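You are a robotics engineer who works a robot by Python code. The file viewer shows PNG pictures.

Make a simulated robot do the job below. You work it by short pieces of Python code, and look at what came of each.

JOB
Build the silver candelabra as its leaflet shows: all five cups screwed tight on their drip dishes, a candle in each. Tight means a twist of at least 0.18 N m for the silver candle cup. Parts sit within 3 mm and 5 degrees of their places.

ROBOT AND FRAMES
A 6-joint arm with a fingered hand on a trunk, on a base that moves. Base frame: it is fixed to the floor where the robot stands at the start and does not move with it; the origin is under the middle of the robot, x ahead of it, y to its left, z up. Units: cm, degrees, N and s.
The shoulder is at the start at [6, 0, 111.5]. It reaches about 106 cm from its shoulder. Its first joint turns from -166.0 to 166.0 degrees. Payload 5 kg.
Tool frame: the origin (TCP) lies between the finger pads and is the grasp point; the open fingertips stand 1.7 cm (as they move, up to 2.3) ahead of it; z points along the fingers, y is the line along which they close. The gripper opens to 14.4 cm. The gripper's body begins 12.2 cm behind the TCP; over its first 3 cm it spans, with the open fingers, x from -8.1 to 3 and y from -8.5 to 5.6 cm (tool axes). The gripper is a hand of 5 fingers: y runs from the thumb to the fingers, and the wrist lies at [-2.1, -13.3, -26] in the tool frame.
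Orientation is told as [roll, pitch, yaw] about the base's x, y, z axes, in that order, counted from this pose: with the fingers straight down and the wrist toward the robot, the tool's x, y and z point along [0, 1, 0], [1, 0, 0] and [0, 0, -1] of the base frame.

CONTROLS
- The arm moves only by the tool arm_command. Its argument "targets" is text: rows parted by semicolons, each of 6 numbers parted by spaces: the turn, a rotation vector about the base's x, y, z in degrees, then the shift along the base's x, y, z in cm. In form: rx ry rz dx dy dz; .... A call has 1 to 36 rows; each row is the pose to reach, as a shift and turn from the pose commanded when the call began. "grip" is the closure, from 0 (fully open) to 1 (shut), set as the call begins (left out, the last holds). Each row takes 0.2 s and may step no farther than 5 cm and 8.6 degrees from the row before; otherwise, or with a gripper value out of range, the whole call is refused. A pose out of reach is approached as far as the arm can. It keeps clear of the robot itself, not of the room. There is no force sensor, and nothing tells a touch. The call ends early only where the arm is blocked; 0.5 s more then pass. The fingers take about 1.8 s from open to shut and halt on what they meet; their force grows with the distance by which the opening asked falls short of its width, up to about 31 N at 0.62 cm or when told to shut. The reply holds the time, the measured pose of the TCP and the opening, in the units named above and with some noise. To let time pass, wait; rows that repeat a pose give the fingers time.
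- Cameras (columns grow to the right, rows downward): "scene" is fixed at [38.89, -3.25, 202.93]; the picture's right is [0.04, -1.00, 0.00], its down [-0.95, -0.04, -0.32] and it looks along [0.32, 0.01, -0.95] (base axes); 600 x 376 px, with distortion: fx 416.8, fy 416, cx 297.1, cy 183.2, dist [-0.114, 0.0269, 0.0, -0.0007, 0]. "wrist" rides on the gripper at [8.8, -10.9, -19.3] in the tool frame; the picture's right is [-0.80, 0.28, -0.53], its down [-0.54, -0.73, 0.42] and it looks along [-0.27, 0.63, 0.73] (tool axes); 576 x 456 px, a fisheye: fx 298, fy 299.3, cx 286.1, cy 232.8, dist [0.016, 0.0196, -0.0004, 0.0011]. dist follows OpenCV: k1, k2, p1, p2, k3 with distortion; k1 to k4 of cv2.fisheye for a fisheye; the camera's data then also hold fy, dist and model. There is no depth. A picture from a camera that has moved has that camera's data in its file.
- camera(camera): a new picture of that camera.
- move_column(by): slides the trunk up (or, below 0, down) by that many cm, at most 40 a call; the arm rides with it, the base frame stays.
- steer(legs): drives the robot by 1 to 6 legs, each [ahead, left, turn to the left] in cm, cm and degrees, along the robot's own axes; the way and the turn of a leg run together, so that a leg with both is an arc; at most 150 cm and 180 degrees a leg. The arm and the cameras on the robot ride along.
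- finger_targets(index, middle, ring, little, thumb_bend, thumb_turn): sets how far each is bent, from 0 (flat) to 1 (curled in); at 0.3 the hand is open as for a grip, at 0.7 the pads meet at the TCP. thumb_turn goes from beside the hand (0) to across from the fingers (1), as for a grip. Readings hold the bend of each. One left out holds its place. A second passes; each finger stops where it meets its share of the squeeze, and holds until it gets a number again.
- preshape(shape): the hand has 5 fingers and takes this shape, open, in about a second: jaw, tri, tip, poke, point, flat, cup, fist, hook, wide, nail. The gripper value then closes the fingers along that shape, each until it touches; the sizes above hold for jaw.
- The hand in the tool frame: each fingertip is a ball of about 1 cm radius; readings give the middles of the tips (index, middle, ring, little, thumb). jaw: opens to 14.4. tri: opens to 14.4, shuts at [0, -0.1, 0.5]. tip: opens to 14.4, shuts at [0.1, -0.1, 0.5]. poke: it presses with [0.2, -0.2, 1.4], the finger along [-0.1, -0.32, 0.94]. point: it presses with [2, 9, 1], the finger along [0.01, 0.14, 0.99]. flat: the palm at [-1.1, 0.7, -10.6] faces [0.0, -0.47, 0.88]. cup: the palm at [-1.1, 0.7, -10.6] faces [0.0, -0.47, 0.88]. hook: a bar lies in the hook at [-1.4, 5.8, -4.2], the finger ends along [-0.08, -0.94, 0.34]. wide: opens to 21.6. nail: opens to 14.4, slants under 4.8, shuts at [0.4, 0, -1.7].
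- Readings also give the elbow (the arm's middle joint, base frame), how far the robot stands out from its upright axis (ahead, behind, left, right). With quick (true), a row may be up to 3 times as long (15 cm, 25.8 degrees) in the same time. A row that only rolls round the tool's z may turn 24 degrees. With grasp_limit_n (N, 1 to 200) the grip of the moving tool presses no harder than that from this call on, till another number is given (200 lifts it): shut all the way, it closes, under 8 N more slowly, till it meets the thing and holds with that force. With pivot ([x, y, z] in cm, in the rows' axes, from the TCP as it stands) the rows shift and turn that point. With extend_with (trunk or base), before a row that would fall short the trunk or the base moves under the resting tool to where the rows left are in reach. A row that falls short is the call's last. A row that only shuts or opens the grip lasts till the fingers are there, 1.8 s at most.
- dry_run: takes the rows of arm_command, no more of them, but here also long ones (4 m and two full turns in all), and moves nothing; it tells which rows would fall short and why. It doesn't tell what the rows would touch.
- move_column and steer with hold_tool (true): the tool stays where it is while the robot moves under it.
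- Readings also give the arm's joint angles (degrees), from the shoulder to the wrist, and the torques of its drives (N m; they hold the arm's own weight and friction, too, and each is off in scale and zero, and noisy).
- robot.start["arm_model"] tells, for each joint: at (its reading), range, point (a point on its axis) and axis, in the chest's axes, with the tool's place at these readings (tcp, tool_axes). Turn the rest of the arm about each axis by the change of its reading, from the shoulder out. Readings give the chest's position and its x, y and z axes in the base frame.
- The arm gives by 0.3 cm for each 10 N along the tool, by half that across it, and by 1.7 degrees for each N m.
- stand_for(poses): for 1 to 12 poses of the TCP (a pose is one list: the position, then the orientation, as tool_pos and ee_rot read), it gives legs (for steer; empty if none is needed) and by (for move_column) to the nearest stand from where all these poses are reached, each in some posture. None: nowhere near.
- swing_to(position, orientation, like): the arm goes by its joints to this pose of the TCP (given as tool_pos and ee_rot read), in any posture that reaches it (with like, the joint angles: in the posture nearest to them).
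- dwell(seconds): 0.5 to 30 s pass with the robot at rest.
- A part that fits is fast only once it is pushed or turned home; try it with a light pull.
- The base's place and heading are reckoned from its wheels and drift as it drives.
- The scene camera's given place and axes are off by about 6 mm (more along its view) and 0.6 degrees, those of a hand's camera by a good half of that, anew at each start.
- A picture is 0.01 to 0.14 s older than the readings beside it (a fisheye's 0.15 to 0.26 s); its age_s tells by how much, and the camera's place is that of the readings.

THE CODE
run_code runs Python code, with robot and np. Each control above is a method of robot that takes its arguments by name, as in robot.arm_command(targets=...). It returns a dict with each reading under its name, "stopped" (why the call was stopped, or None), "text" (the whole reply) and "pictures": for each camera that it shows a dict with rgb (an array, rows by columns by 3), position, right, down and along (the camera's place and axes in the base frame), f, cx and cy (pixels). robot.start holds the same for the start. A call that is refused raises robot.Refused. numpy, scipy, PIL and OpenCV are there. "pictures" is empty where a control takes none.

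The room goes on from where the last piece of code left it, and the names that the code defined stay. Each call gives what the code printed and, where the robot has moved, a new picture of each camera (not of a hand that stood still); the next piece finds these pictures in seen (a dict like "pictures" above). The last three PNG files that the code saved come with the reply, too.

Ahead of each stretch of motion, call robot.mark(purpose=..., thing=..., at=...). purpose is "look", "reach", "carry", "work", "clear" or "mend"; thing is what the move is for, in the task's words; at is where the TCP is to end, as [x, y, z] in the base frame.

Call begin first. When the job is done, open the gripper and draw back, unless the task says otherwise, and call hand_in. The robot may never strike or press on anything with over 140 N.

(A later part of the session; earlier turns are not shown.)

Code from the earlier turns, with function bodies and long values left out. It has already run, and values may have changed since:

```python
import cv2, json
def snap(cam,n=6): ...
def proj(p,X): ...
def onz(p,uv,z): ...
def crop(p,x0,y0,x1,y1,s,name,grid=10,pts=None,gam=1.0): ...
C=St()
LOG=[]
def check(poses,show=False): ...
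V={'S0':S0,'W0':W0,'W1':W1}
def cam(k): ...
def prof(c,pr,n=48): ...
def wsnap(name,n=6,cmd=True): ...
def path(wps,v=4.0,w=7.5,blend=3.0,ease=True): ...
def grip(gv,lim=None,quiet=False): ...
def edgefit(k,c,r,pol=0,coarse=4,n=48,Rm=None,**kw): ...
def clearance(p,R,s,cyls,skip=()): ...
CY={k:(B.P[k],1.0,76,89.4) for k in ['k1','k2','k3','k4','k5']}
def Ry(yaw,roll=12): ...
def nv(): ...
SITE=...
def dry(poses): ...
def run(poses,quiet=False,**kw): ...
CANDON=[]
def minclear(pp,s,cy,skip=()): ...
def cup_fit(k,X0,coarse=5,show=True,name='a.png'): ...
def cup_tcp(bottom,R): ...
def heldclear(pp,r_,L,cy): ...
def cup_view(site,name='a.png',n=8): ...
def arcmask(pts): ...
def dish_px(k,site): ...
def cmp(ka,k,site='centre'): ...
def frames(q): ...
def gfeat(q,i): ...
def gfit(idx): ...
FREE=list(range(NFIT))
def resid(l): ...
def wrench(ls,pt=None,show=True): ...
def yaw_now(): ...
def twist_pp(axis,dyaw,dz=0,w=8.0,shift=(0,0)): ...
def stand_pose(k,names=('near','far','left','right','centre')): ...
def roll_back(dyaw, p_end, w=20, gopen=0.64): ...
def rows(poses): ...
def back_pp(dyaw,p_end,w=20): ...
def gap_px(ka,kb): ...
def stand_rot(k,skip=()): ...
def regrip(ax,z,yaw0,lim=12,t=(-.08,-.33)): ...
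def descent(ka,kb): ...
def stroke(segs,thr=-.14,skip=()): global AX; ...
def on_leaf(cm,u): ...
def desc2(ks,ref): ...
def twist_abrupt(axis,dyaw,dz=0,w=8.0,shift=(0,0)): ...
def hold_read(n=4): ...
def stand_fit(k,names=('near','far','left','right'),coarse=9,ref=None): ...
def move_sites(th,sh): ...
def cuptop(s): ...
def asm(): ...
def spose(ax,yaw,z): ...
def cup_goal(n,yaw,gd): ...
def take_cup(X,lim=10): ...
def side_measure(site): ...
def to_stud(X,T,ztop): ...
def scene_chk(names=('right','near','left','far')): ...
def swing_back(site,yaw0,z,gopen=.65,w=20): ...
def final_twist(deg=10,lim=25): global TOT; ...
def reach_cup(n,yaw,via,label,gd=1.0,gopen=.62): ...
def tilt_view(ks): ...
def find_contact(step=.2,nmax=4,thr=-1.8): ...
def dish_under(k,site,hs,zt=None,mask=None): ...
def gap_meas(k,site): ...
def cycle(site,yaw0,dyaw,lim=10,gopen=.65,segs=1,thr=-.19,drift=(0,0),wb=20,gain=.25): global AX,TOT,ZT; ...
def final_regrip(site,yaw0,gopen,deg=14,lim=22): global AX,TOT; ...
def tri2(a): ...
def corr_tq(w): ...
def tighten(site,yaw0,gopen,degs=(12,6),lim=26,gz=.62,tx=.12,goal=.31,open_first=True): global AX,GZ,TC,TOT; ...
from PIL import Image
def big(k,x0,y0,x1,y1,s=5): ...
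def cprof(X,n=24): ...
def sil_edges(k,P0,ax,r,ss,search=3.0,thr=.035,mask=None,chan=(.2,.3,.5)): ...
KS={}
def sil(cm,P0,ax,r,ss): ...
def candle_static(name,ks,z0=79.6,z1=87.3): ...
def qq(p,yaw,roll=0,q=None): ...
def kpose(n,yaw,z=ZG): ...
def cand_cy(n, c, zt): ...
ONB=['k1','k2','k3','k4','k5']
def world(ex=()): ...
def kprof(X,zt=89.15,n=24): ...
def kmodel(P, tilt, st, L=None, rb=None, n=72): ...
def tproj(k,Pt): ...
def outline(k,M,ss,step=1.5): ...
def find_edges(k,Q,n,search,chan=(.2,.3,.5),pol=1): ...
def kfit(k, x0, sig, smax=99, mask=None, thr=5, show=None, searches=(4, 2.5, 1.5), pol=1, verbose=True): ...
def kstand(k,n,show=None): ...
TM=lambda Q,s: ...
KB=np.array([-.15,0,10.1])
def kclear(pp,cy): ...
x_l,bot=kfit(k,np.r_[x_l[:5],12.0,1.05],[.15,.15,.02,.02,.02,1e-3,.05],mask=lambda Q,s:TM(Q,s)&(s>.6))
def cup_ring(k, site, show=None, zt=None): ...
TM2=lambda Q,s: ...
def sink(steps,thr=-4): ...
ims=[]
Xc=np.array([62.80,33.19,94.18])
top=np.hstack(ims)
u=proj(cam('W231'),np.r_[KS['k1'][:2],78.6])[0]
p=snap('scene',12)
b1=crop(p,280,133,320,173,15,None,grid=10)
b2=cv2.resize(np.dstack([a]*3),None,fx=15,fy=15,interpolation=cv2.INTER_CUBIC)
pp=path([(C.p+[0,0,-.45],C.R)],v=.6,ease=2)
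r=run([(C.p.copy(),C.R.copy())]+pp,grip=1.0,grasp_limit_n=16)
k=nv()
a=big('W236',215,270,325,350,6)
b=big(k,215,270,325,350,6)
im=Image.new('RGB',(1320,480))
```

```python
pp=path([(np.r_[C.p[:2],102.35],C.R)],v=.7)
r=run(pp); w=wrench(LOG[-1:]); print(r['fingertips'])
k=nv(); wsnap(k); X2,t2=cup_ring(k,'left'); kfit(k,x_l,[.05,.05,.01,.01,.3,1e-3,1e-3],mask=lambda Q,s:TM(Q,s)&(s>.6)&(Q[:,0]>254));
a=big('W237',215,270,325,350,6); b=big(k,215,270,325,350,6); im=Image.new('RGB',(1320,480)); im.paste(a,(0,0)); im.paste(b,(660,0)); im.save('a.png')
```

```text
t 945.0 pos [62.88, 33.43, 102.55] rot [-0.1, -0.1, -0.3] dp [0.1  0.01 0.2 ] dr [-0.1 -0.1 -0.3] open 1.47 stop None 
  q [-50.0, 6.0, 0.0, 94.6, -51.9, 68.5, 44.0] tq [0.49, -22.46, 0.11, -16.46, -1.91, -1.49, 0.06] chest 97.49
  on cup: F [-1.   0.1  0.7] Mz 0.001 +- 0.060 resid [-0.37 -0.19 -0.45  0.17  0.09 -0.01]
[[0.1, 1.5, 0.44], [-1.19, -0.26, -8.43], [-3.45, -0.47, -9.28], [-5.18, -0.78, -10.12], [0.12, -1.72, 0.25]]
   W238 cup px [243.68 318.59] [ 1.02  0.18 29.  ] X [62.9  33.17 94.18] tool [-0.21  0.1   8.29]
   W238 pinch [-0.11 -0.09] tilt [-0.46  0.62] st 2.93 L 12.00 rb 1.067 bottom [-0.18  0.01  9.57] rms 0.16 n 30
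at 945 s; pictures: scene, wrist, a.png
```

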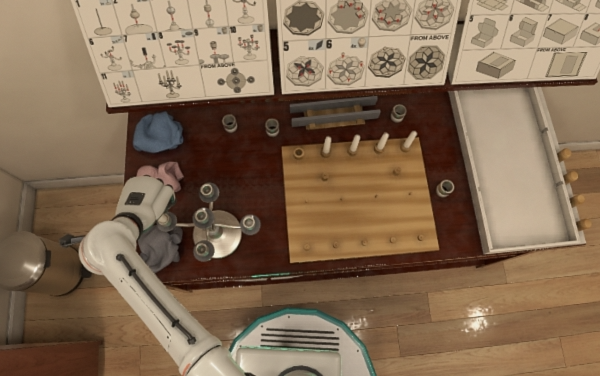

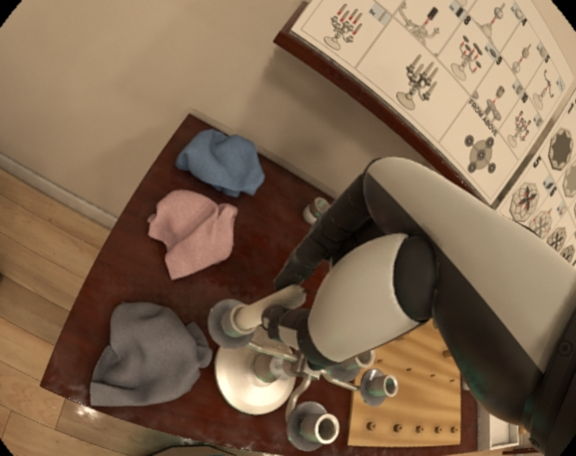

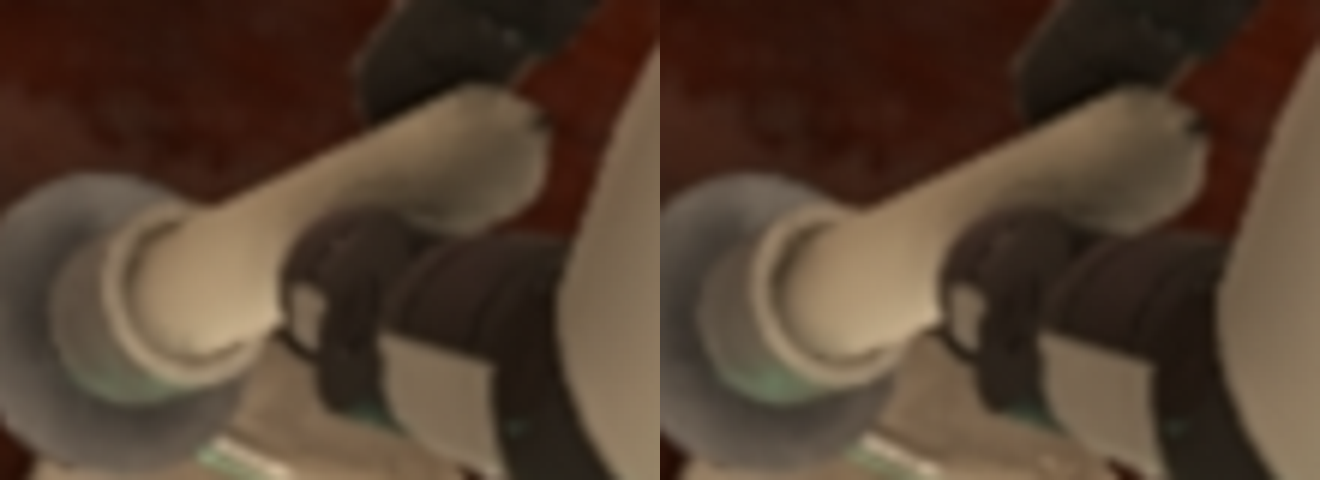

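```python
SITE['left'][:2]=(62.78,33.22)
def reach_pp(n,mid,yaw=0,up=None):
    pe,Re=kpose(n,yaw); p0=C.p.copy()
    wps=(up or [(p0+[0,-.3,1.6],C.R),(p0+[0,-2.5,3.6],C.R)])+[(m[:3],Ry(m[3],0)) for m in mid]+[(pe+[-.9,5.5,3.2],Re),(pe+[0,0,2.5],Re),(pe,Re)]
    v=[2,3]+[4.2]*len(mid)+[4,2.8,1.4]
    return path(wps,v=v,w=7.5,blend=2.0),pe
robot.mark(purpose='carry',thing='candle',at=[float(C.p[0]),float(C.p[1]),101.8])
w=sink([.6],thr=-30)
CANDON.append('left'); TCK=np.array([0,-.06,0])
def world(ex=()):
    d={k:v for k,v in CY.items() if not k.startswith('k')}
    for n in ONB: d.update(cand_cy(n,KS[n],89.2))
    d.update({k:v for k,v in asm().items() if not k.startswith('k_')})
    for s in CANDON: d.update(cand_cy('k_'+s,SITE[s],SITE[s][2]+14.5))
    for e in ex:
        for suf in ('','b','t'): d.pop(e+suf,None)
    return d
pp,pe=reach_pp('k2',[(68,23,104.5,0),(82,6,94,0)])
print(len(pp),check(pp,True),dry(pp)); print(minclear(pp,3.3,world(('k_left','k2'))))
print([(i,clearance(p,R,3.3,cand_cy('k',SITE['left'],104.75))[:3:2]) for i,(p,R) in enumerate(pp[:5])])
print([(i,clearance(p,R,3.3,cand_cy('k',KS['k2'],89.2))[:3:2]) for i,(p,R) in enumerate(pp) if i>len(pp)-10])
```

```text
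z 101.75 (102.05) F [-0.7 -0.1 -2.9] [0.1, 1.5, 0.44] [0.12, -1.72, 0.25]
check: rows 22 max step 5.4 end [  6.  31.   0.  83.  -1.  34. -21.] min|J6| 34.0 ok
22 True (True, 'every row is in reach')
[(1.87, 'ledge', 13, 14), (2.09, 'ledge', 13, 15), (2.11, 'ledge', 13, 13), (2.38, 'ledge', 13, 16)]
[(0, (np.float64(0.52), 3)), (1, (np.float64(1.77), 10)), (2, (np.float64(2.99), 10)), (3, (np.float64(5.66), 10)), (4, (np.float64(8.69), 10))]
[(13, (np.float64(2.11), 13)), (14, (np.float64(1.87), 13)), (15, (np.float64(2.09), 13)), (16, (np.float64(1.46), 10)), (17, (np.float64(0.9), 3)), (18, (np.float64(0.48), 3)), (19, (np.float64(0.39), 3)), (20, (np.float64(0.38), 3)), (21, (np.float64(0.37), 3))]
at 946 s; pictures: scene, wrist
```

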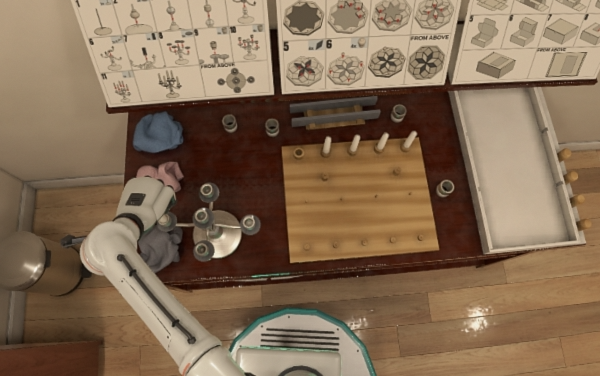

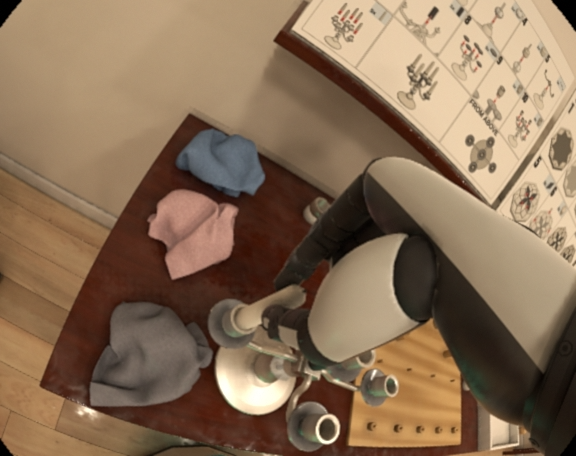

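```python
robot.mark(purpose='clear',thing='candle',at=[float(x) for x in C.p+[0,-2.5,3.6]])
r=grip(.66)
k=nv(); wsnap(k,cmd=False); xo=x_l.copy()
x_s,_=kfit(k,x_l,[.1,.1,.01,.01,.3,1e-3,1e-3],mask=lambda Q,s:(s>.6)&(Q[:,0]>254),show='a.png'); X2,t2=cup_ring(k,'left')
print('tip over cup top',x_s[4]+t2[2]-.5)
```

```text
t 947.5 pos [62.74, 33.35, 101.92] rot [-0.1, 0.0, -0.3] dp [-0.04 -0.07  0.17] dr [-0.1  0.  -0.3] open 4.89 stop None 
  q [-50.0, 6.1, 0.0, 95.3, -51.9, 67.7, 44.7] tq [0.84, -21.96, 0.2, -15.71, -2.04, -1.47, 0.05] chest 97.49
   W239 pinch [-0.06 -0.14] tilt [-0.22  0.61] st 3.18 L 12.00 rb 1.067 bottom [-0.09 -0.05  9.32] rms 0.14 n 78
   W239 cup px [246.49 317.22] [ 1.02  0.16 29.  ] X [62.85 33.08 94.18] tool [-0.22  0.13  7.67]
tip over cup top 10.357096603029511
at 948 s; pictures: scene, wrist, a.png
```

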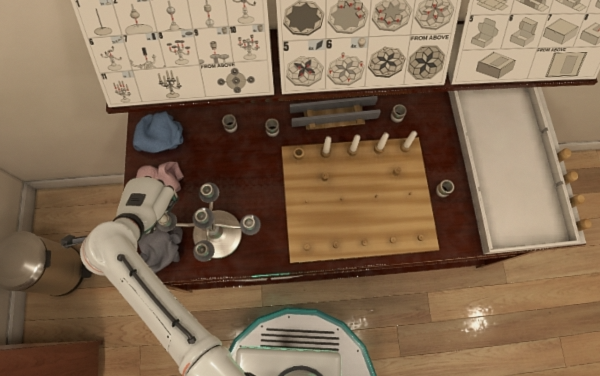

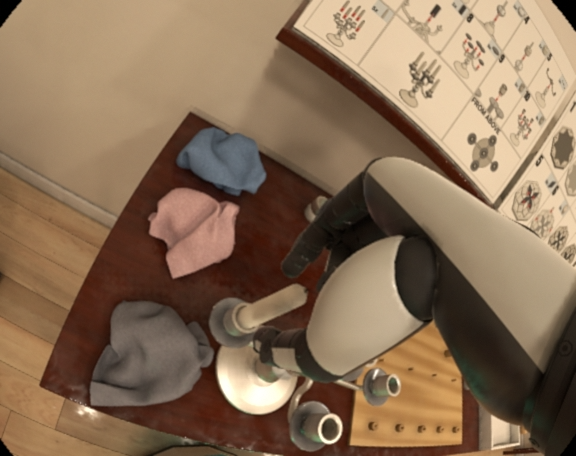

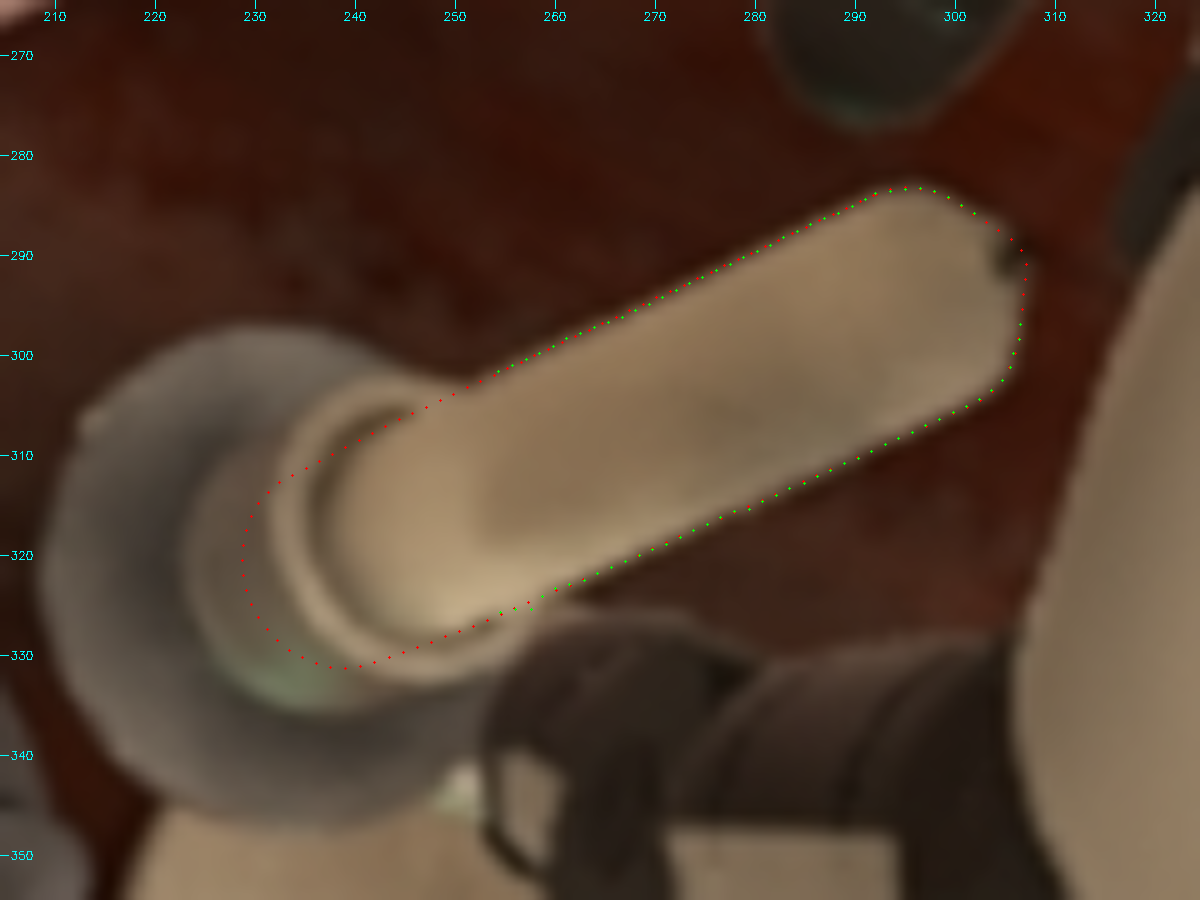

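```python
pp,pe=reach_pp('k2',[(68,23,104.5,0),(82,6,93.5,0)])
def go_reach(pp,pe,n):
    run(pp[:2],quiet=True) if False else None
    robot.mark(purpose='reach',thing='candle',at=[float(x) for x in pe])
    r=run(pp); FREE.append(len(LOG)-1)
    k=nv(); wsnap(k); x,_=kstand(k,n,'a.png'); print('  nominal st',round(88.85-(V[k]['tp'][2]-.5),2))
    return k,x
KL=12.0; KRB=1.067
k,x_open=go_reach(pp,pe,'k2')
u=proj(cam(k),np.r_[KS['k1'][:2],78.6])[0].astype(int); crop(V[k],u[0]-25,u[1]-25,u[0]+25,u[1]+25,18,'b.png',grid=5,gam=.6)
```

```text
t 952.2 pos [91.62, -10.51, 86.69] rot [0.0, 0.0, -0.3] dp [-0.04  0.02  0.09] dr [ 0.   0.  -0.3] open 4.89 stop None 
  q [6.3, 30.6, 0.0, 83.4, -1.4, 33.9, -19.7] tq [0.77, -31.98, 0.2, -15.71, 0.18, -1.92, 0.11] chest 97.47
   W240 pinch [-0.   -0.32] tilt [0.13 0.06] st 2.74 L 12.00 rb 1.067 bottom [ 0.02 -0.31  9.76] rms 0.18 n 85
  nominal st 2.7
at 952 s; pictures: scene, wrist, a.png, b.png
```

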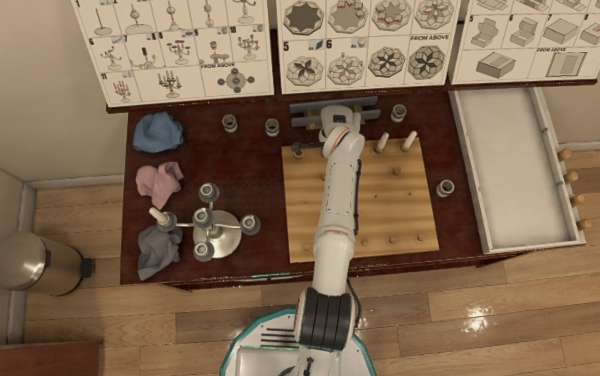

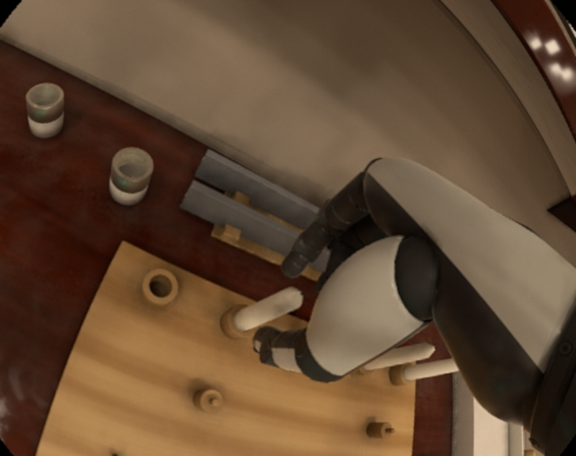

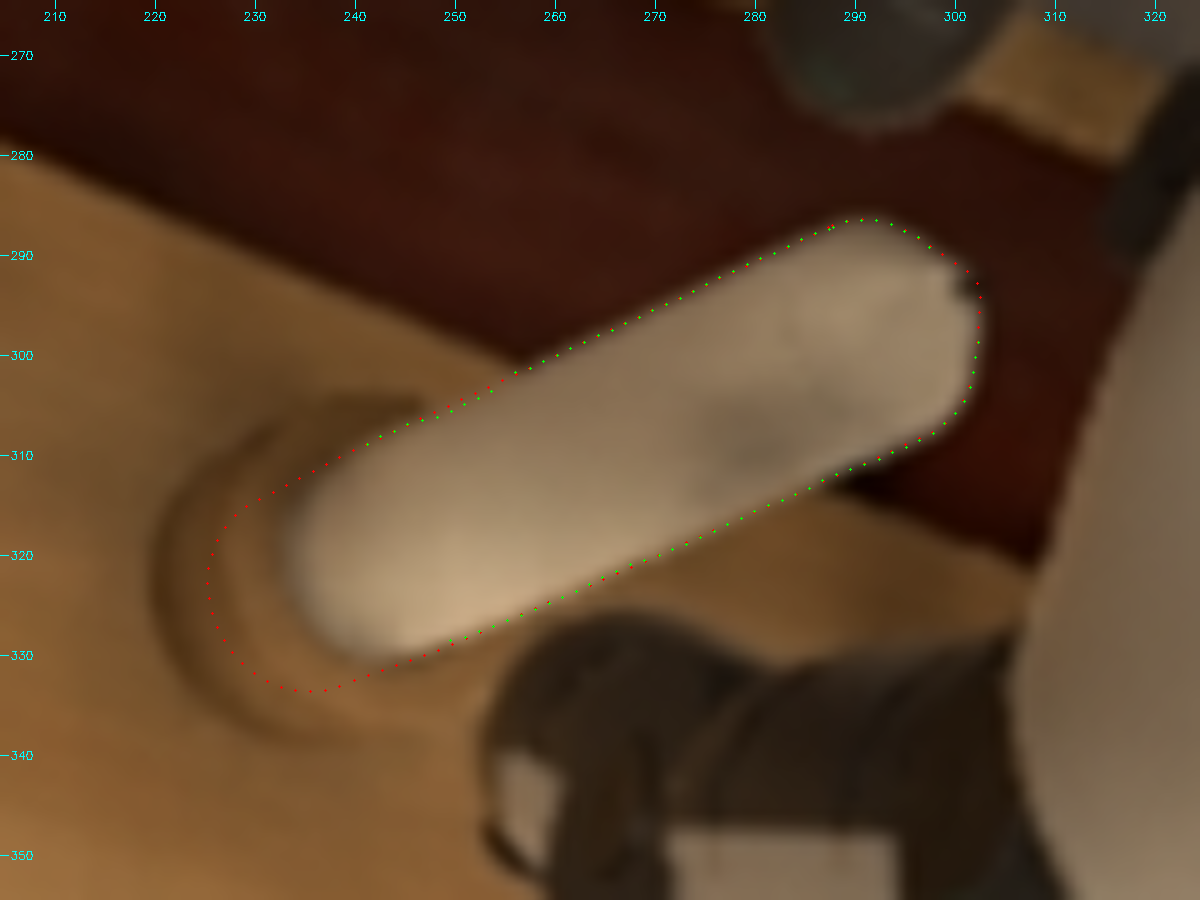

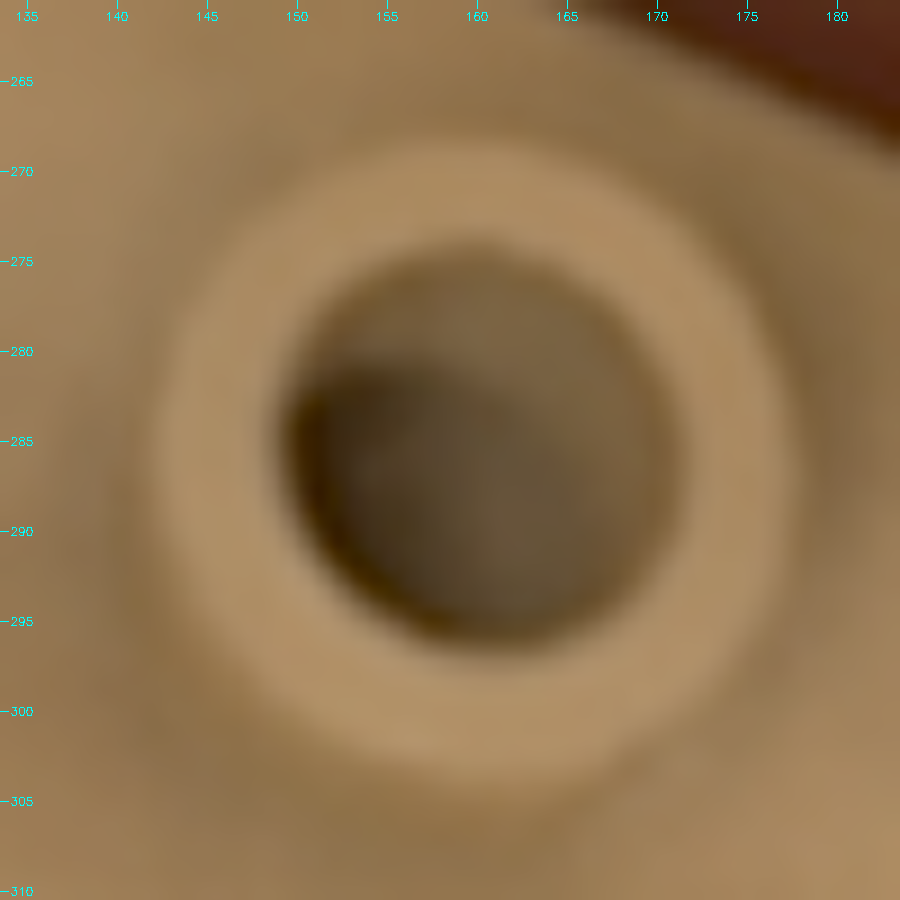

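```python
cm=cam(k); X0=np.r_[KS['k1'][:2],78.6]
f=edgefit(k,X0,1.1,1,coarse=4); Xh=onz(cm,f[0],78.6); print(f,Xh)
im1=crop(V[k],140,265,182,307,14,None,grid=5,gam=.6,pts=proj(cm,prof(Xh,[(1.1*f[1],0),(1.1*f[1],-2.1)],40)))
im2=crop(V[k],140,265,182,307,14,None,grid=5,gam=.6,pts=proj(cm,prof(Xh,[(1.1*f[1],-1.75)],40)))
X1=np.r_[90.14,-1.88,78.6]
im3=crop(V['W27'],212,183,254,225,14,None,grid=5,gam=.7,pts=proj(cam('W27'),prof(X1,[(1.62,0),(1.62,-2.1)],40)))
im4=crop(V['W27'],245,105,287,147,14,None,grid=5,gam=.7,pts=proj(cam('W27'),prof(X1,[(.2,10.25),(.86,9.25)],40)))
Image.fromarray(np.vstack([np.hstack([im1,im2]),np.hstack([im3,im4])])).save('a.png')
```

```text
(array([160.34843866, 285.40829937]), np.float64(0.9918996387277528), np.float64(0.0990137966354103), 48) [90.29306927 -1.91842348 78.6       ]
at 952 s; pictures: a.png
```

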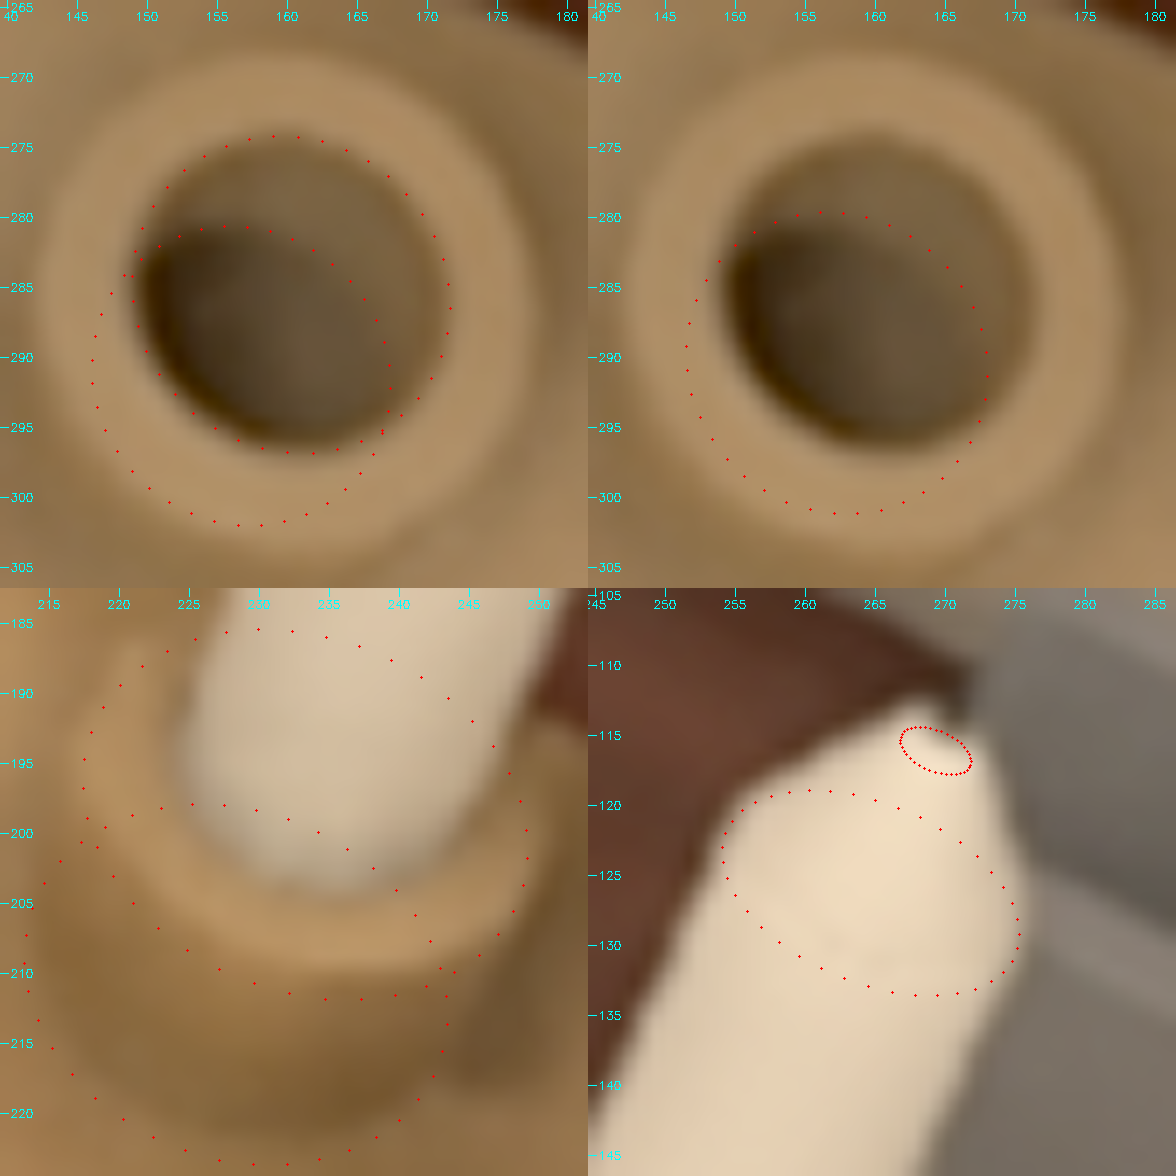

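```python
for n in KS: CY['h'+n[1]]=(np.r_[KS[n][:2],0],1.7,76,78.95)
def take(n,x_open,lim=10):
    e=x_open[:2]-np.array([-.03,-.1]); d=C.R@np.r_[e,0]
    if abs(e[0])>.2 or abs(e[1])>.17:
        p=C.p+d*.85; r=run([(p,C.R)]*2,grip=1.0,grasp_limit_n=lim,quiet=True); print('  corrected',d.round(2))
        if r['opening']>1.9: r=grip(1.0,lim,quiet=True)
    else: r=grip(1.0,lim,quiet=True)
    print('  t',r['time'],'open',r['opening'],r['fingertips'][0],r['fingertips'][4]); w=wrench(LOG[-1:])
    k=nv(); wsnap(k)
    x,bot=kfit(k,np.r_[-.05,-.12,x_open[2:]],[.2,.2,.012,.012,.05,1e-3,1e-3],smax=9.3,mask=lambda Q,s:TM(Q,s)&(s>.6),show='a.png')
    ONB.remove(n); return x
x_g=take('k2',x_open)
def carry_pp(site,mid,x,yaw=0,gap=.45):
    global KB
    R=Ry(yaw,0); KB=np.r_[x[:2]+x[2:4]*9.3*.7,.5-x[4]+12.3]; tgt=cuptop(site)-R@KB-[0,0,.13]
    p0=C.p.copy()
    wps=[(p0+[0,0,2.6],C.R),(p0+[-2.6,.9,3.5],C.R)]+[(m[:3],Ry(m[3],0)) for m in mid]
    last=np.array(mid[-1][:3],float); u=(last-tgt)*[1,1,0]; u/=np.linalg.norm(u)
    wps+=[(tgt+u*2+[0,0,gap+1.1],R),(tgt+[0,0,gap],R)]
    pp=path(wps,v=[1.3,2.5]+[4.2]*len(mid)+[3.2,1.6],blend=1.6)
    print(len(pp),check(pp,True),dry(pp)); print(minclear(pp,1.7,world())); print(kclear(pp[3:-6],world()),kclear(pp[-6:],world()))
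    return pp
pp=carry_pp('far',[(82,0,97,0),(74.5,14,107.5,0)],x_g)
```

```text
corrected [-0.22  0.03  0.  ]
  t 953.8 open 1.34 [0.07, 1.43, 0.63] [0.0, -2.13, 0.36]
  on cup: F [ 1.   0.4 -1.6] Mz 0.075 +- 0.075 resid [-0.36  0.79  0.72  0.05 -0.08 -0.04]
   W241 pinch [ 0.06 -0.2 ] tilt [0.22 0.73] st 2.72 L 12.00 rb 1.067 bottom [ 0.1  -0.08  9.78] rms 0.20 n 34
check: rows 19 max step 4.7 end [-33.   4.   0.  91. -41.  65.  24.] min|J6| 35.0 ok
19 True (True, 'every row is in reach')
[(2.44, 'ledge', 13, 4), (2.5, 'ledge', 13, 2), (2.63, 'ledge', 13, 5), (2.81, 'ledge', 13, 1)]
[(1.62, 'h2', 0), (3.38, 'c_far', 9), (3.58, 'Lblock', 0), (3.75, 'Lblock', 1), (4.43, 'd_far', 9)] [(0.27, 'c_far', 4), (0.27, 'c_far', 5), (0.3, 'c_far', 3), (0.45, 'c_far', 2), (0.85, 'c_far', 1)]
at 954 s; pictures: scene, wrist, a.png
```

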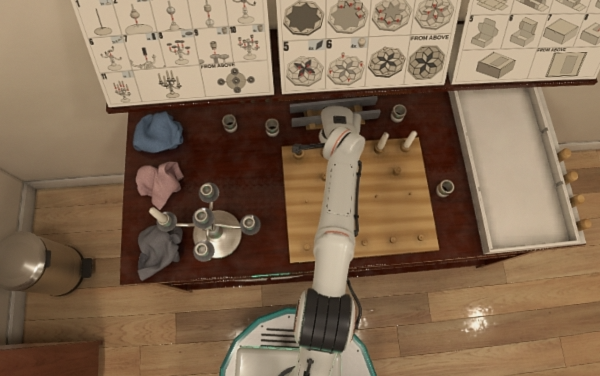

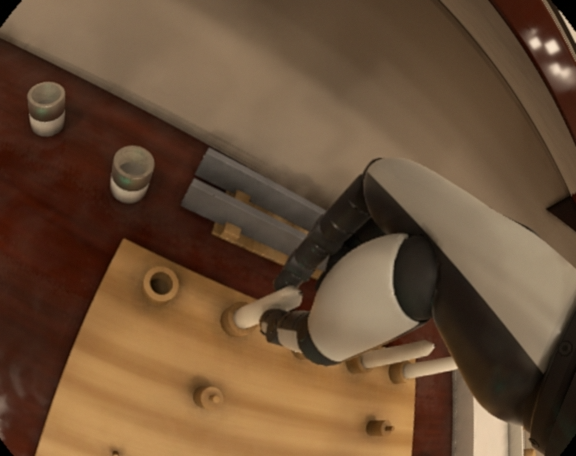

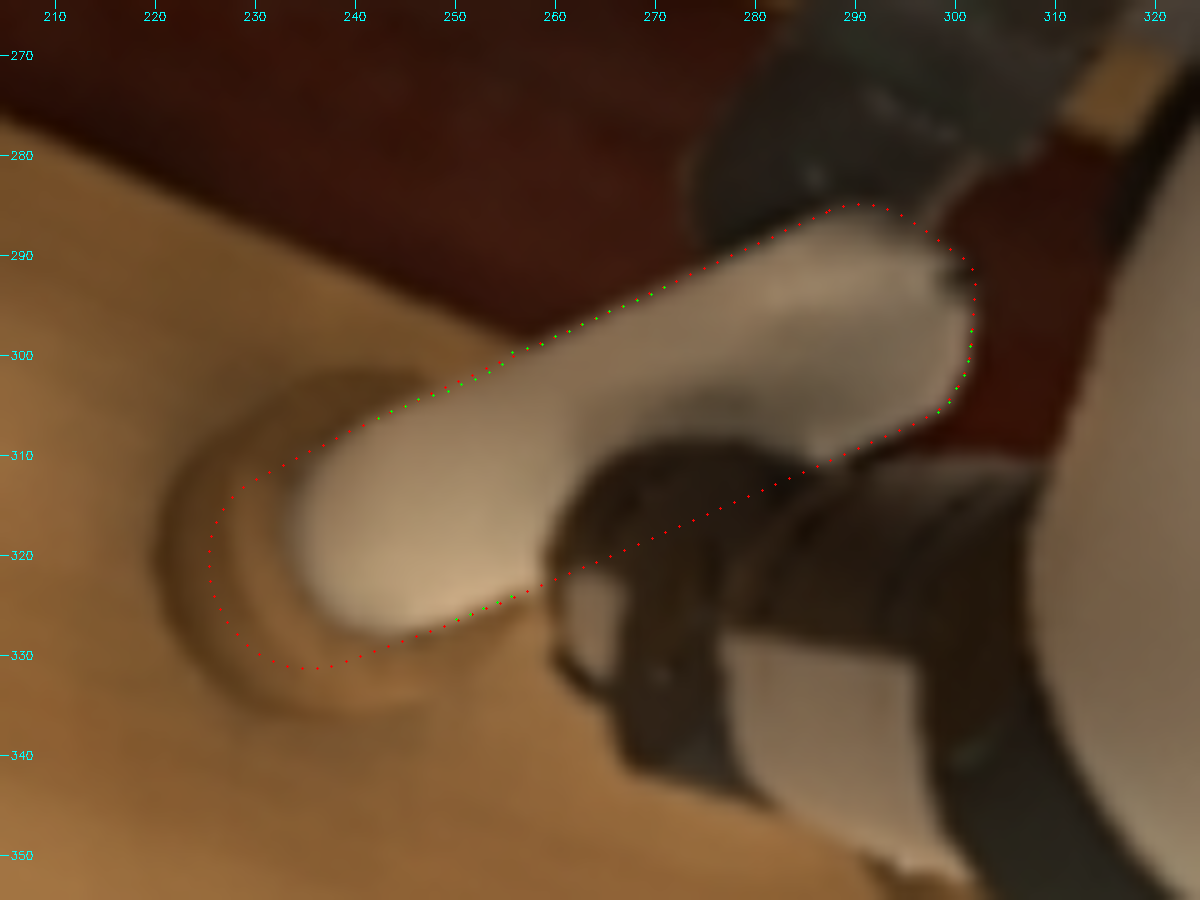

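```python
def carry_pp(site,mid,x,yaw=0,gap=.55):
    global KB
    R=Ry(yaw,0); KB=np.r_[x[:2]+x[2:4]*9.3*.7,.5-x[4]+12.3]; tgt=cuptop(site)-R@KB-[0,0,.13]
    p0=C.p.copy(); lift=[(p0+[0,0,z],C.R.copy()) for z in (.6,1.7,2.8)]
    C.p=p0+[0,0,2.8]
    try:
        wps=[(p0+[-2.6,.9,3.8],C.R)]+[(m[:3],Ry(m[3],0)) for m in mid]
        last=np.array(mid[-1][:3],float); u=(last-tgt)*[1,1,0]; u/=np.linalg.norm(u)
        wps+=[(tgt+u*2+[0,0,gap+1.1],R),(tgt+[0,0,gap],R)]
        pp=lift+path(wps,v=[2.5]+[4.2]*len(mid)+[3.2,1.6],blend=1.6)
    finally: C.p=p0
    print([ (p-p0).round(1).tolist() for p,_ in pp[2:6]])
    print(len(pp),check(pp,True),dry(pp)); print(minclear(pp,1.7,world())); print(kclear(pp[3:-6],world()),kclear(pp[-6:],world()))
    return pp
def above(site,x):
    global x_l
    k=nv(); wsnap(k)
    x_l,bot=kfit(k,x,[.15,.15,.02,.02,.03,1e-3,1e-3],mask=lambda Q,s:TM(Q,s)&(s>.6),show='a.png',searches=(2.5,1.5,1.2))
    X,t=cup_ring(k,site,'b.png'); e=t[:2]-bot[:2]; print('  cup - foot',e.round(2),'gap',round(t[2]-bot[2]-.3,2)); return e,t[2]-bot[2]-.3
pp=carry_pp('far',[(82,0,97,0),(74.5,14,107.5,0)],x_g)
robot.mark(purpose='carry',thing='candle',at=[float(x) for x in pp[-1][0]-[0,0,2.7]])
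r=run(pp); FREE.append(len(LOG)-1); w=wrench(LOG[-1:])
e,gap=above('far',x_g)
```

```text
[[0.0, 0.0, 2.8], [-1.0, 0.4, 3.2], [-3.1, 1.6, 4.3], [-5.1, 4.4, 6.2]]
check: rows 20 max step 4.7 end [-33.   4.   0.  91. -41.  65.  24.] min|J6| 35.0 ok
20 True (True, 'every row is in reach')
[(2.13, 'ledge', 13, 2), (2.28, 'ledge', 13, 5), (2.36, 'ledge', 13, 3), (2.66, 'ledge', 13, 6)]
[(0.77, 'h2', 0), (2.08, 'h2', 1), (3.31, 'c_far', 10), (3.48, 'Lblock', 1), (3.98, 'Lblock', 2)] [(0.37, 'c_far', 4), (0.37, 'c_far', 5), (0.4, 'c_far', 3), (0.55, 'c_far', 2), (0.94, 'c_far', 1)]
t 958.0 pos [71.16, 22.05, 107.18] rot [-0.1, 0.0, -0.3] dp [0.07 0.04 0.2 ] dr [-0.1  0.  -0.3] open 1.27 stop None 
  q [-33.2, 3.7, 0.0, 90.8, -41.6, 65.3, 24.1] tq [1.02, -21.44, -0.37, -16.66, -1.42, -1.86, 0.07] chest 97.65
  on cup: F [-0.3  0.  -0.3] Mz -0.019 +- 0.064 resid [ 0.16  0.45 -0.05  0.1   0.12 -0.  ]
   W242 pinch [ 0.09 -0.25] tilt [-0.08  0.85] st 2.73 L 12.00 rb 1.067 bottom [ 0.07 -0.11  9.77] rms 0.26 n 71
   W242 cup px [231.69 323.4 ] [ 1.01  0.12 42.  ] X [70.99 22.08 96.48] tool [ 0.08 -0.16 10.6 ]
  cup - foot [ 0.01 -0.05] gap 0.53
at 958 s; pictures: scene, wrist, a.png, b.png
```

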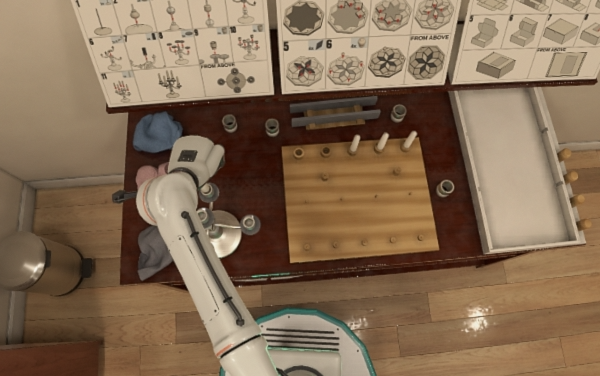

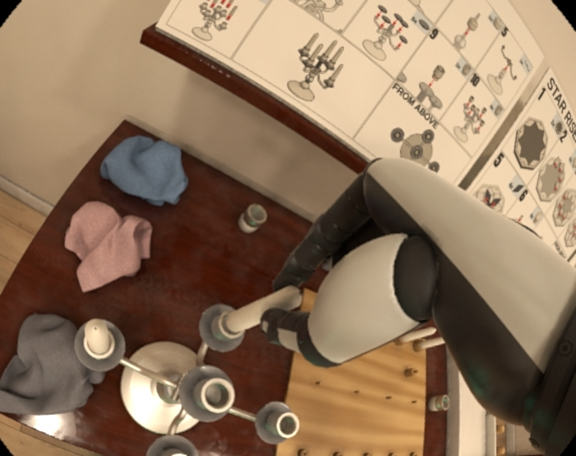

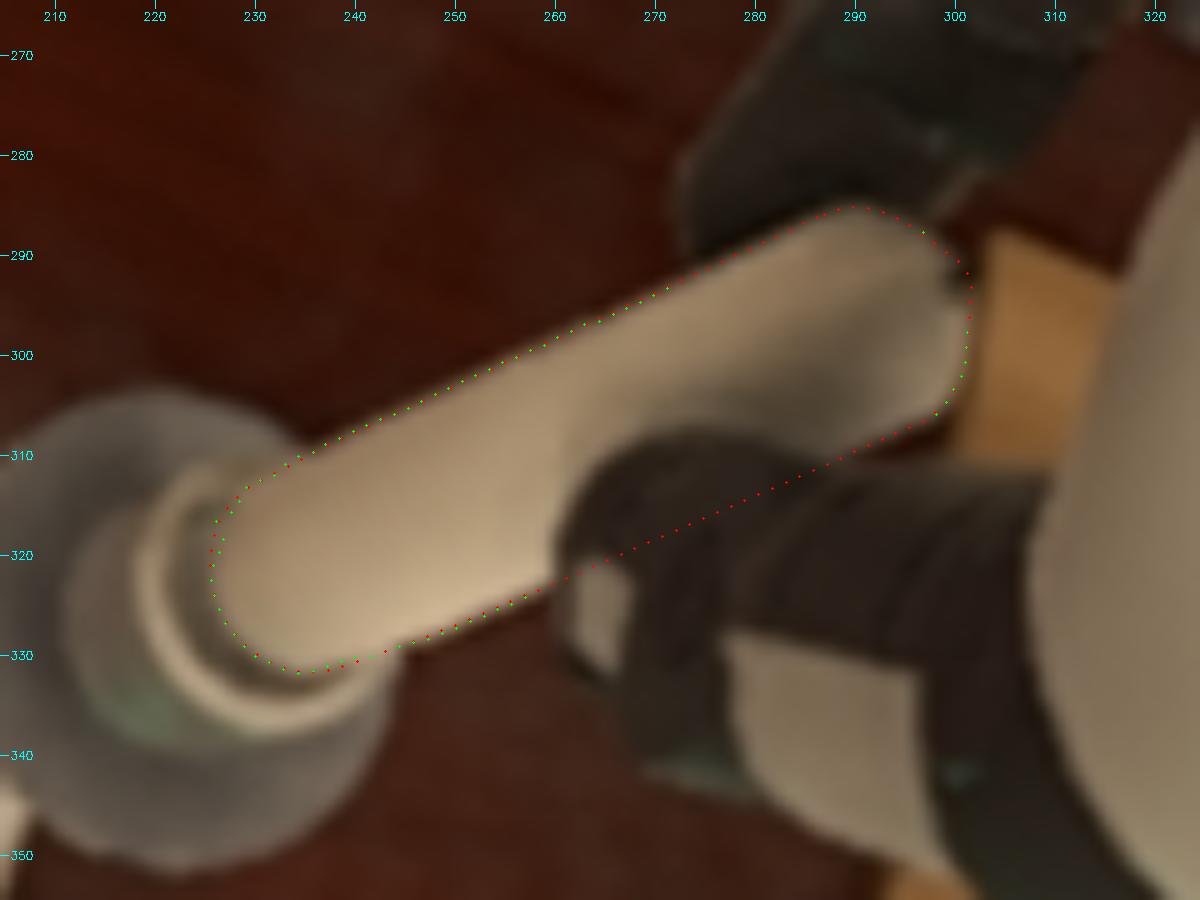

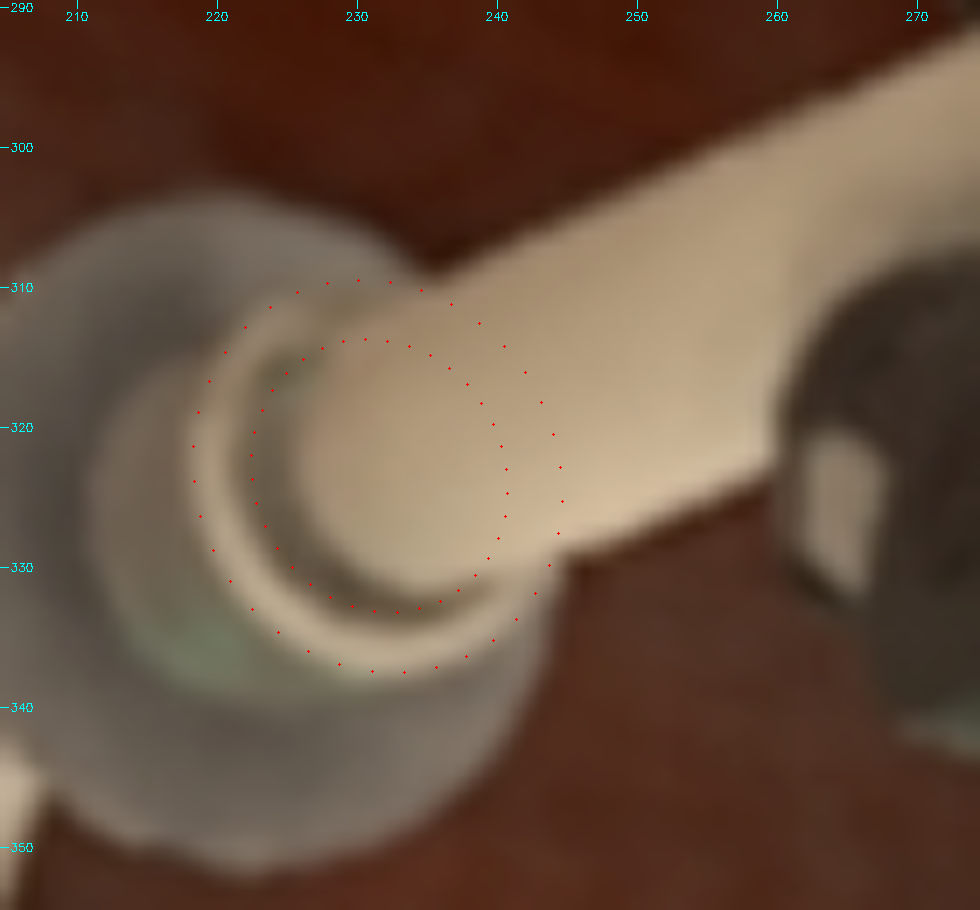

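```python
def insert(site,e,gap,press=.5):
    d=C.R@np.r_[e,0]*.8
    if np.linalg.norm(e)<.08: d*=0
    zc=cuptop(site)[2]+7.82-(x_l[4]-2.75)
    r=run(path([(C.p+d+[0,0,-.3*gap],C.R),(C.p+d+[0,0,-gap-.65],C.R)],v=.55,blend=.2,ease=2),quiet=True); w=wrench(LOG[-1:],show=False)
    print('  entered z %.2f (%.2f)'%(C.p[2],r['tool_pos'][2]),'F',w[:3].round(1))
    if w[2]<-3.0 or np.linalg.norm(w[:2])>3: raise RuntimeError('not in')
    r=run(path([(np.r_[C.p[:2],zc-press],C.R)],v=.65),quiet=True); w=wrench(LOG[-1:],show=False)
    print('  seated z %.2f (%.2f) expected contact %.2f'%(C.p[2],r['tool_pos'][2],zc+.1),'F',w[:3].round(1),'t',r['time'])
    k=nv(); wsnap(k,cmd=False); X,t=cup_ring(k,site,'b.png')
    x,b=kfit(k,x_l,[.05,.05,.01,.01,.3,1e-3,1e-3],mask=lambda Q,s:TM(Q,s)&(s>.6)&(Q[:,0]>254)); print('  tip over cup top %.2f'%(x[4]+t[2]-.5))
    return w
w=insert('far',e,gap)
```

```text
entered z 105.80 (106.00) F [ 0.   0.6 -0.6]
  seated z 103.82 (104.31) expected contact 104.42 F [-0.8  0.4 -5.1] t 961.0
   W243 cup px [243.3  318.41] [ 1.02  0.18 30.  ] X [71.02 21.94 96.48] tool [ 0.01 -0.11  7.78]
   W243 pinch [ 0.12 -0.25] tilt [-0.21  0.64] st 2.86 L 12.00 rb 1.067 bottom [ 0.09 -0.15  9.64] rms 0.23 n 24
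  tip over cup top 10.14
at 961 s; pictures: scene, wrist, b.png
```

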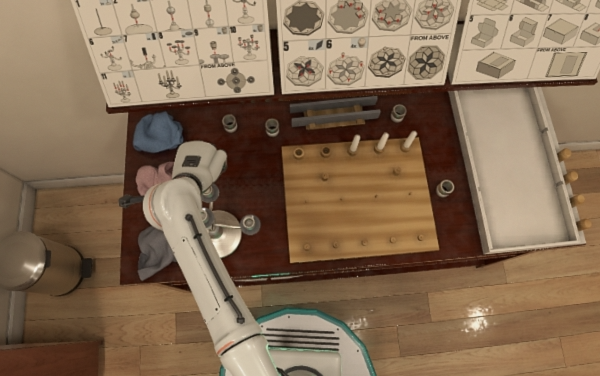

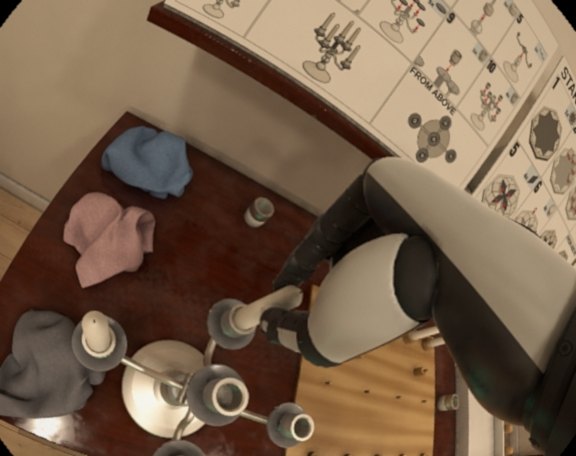

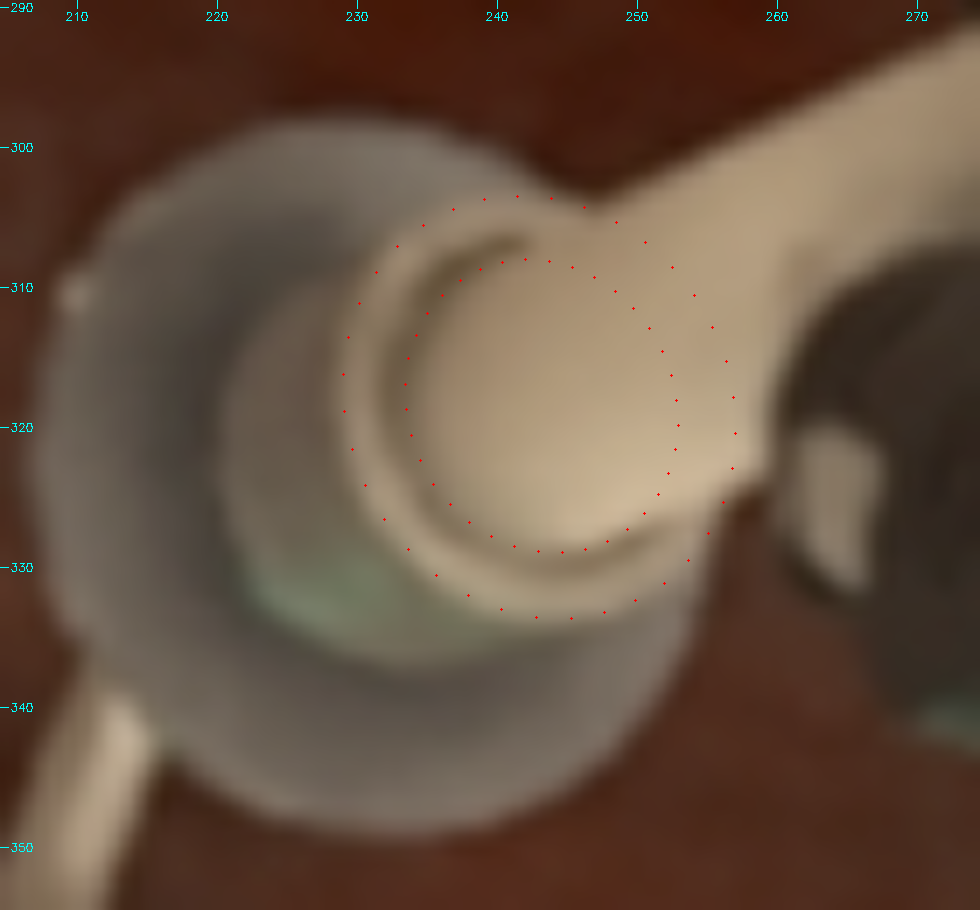

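```python
KS['k3'][:2]=(92.52,-19.28); KS['k4'][:2]=(93.72,-28.03); KS['k5'][:2]=(94.93,-36.78); TCK=np.array([-.03,-.12,0])
def release(site):
    p=C.p+[0,0,.4]
    robot.mark(purpose='clear',thing='candle',at=[float(x) for x in p])
    r=run([(C.p+[0,0,.2],C.R),(p,C.R),(p,C.R)],grip=.66,quiet=True); print('  open',r['opening'],r['tool_pos'])
    CANDON.append(site)
    k=nv(); wsnap(k,cmd=False); x,_=kfit(k,x_l,[.15,.15,.015,.015,.15,1e-3,1e-3],mask=lambda Q,s:(s>.6)&(Q[:,0]>254)); cup_ring(k,site)
    return x
release('far')
pp,pe=reach_pp('k3',[(75,11,105,0),(84,-4,93,0)])
print(len(pp),check(pp,True),dry(pp)); m=minclear(pp,3.3,world(('k_far','k3'))); print(m)
print([(i,clearance(p,R,3.3,cand_cy('k',SITE['far'],107.05))[:3:2]) for i,(p,R) in enumerate(pp[:5])])
assert m[0][0]>1.6
k,x_open=go_reach(pp,pe,'k3')
```

```text
open 3.58 [71.06, 21.98, 104.36]
   W244 pinch [ 0.13 -0.17] tilt [-0.03  0.5 ] st 2.91 L 12.00 rb 1.067 bottom [ 0.12 -0.09  9.59] rms 0.20 n 73
   W244 cup px [243.66 317.26] [ 1.02  0.15 29.  ] X [71.05 21.97 96.48] tool [0.   0.04 7.83]
check: rows 21 max step 5.3 end [ 14.  35.   0.  76.   6.  39. -34.] min|J6| 36.0 ok
21 True (True, 'every row is in reach')
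[(1.93, 'ledge', 13, 13), (2.14, 'ledge', 13, 14), (2.24, 'ledge', 13, 12), (2.45, 'ledge', 13, 15)]
[(0, (np.float64(0.86), 3)), (1, (np.float64(1.81), 10)), (2, (np.float64(3.27), 10)), (3, (np.float64(6.04), 10)), (4, (np.float64(8.44), 1))]
t 967.4 pos [92.68, -19.25, 86.66] rot [0.0, 0.0, -0.3] dp [0.04 0.   0.06] dr [ 0.   0.  -0.3] open 4.8 stop None 
  q [14.1, 34.6, 0.0, 77.0, 5.3, 38.2, -33.6] tq [0.29, -33.87, 0.65, -15.92, 0.34, -1.74, 0.11] chest 97.43
   W245 pinch [ 0.03 -0.12] tilt [0.08 0.12] st 2.67 L 12.00 rb 1.067 bottom [ 0.04 -0.1   9.83] rms 0.22 n 85
  nominal st 2.73
at 967 s; pictures: scene, wrist, a.png
```

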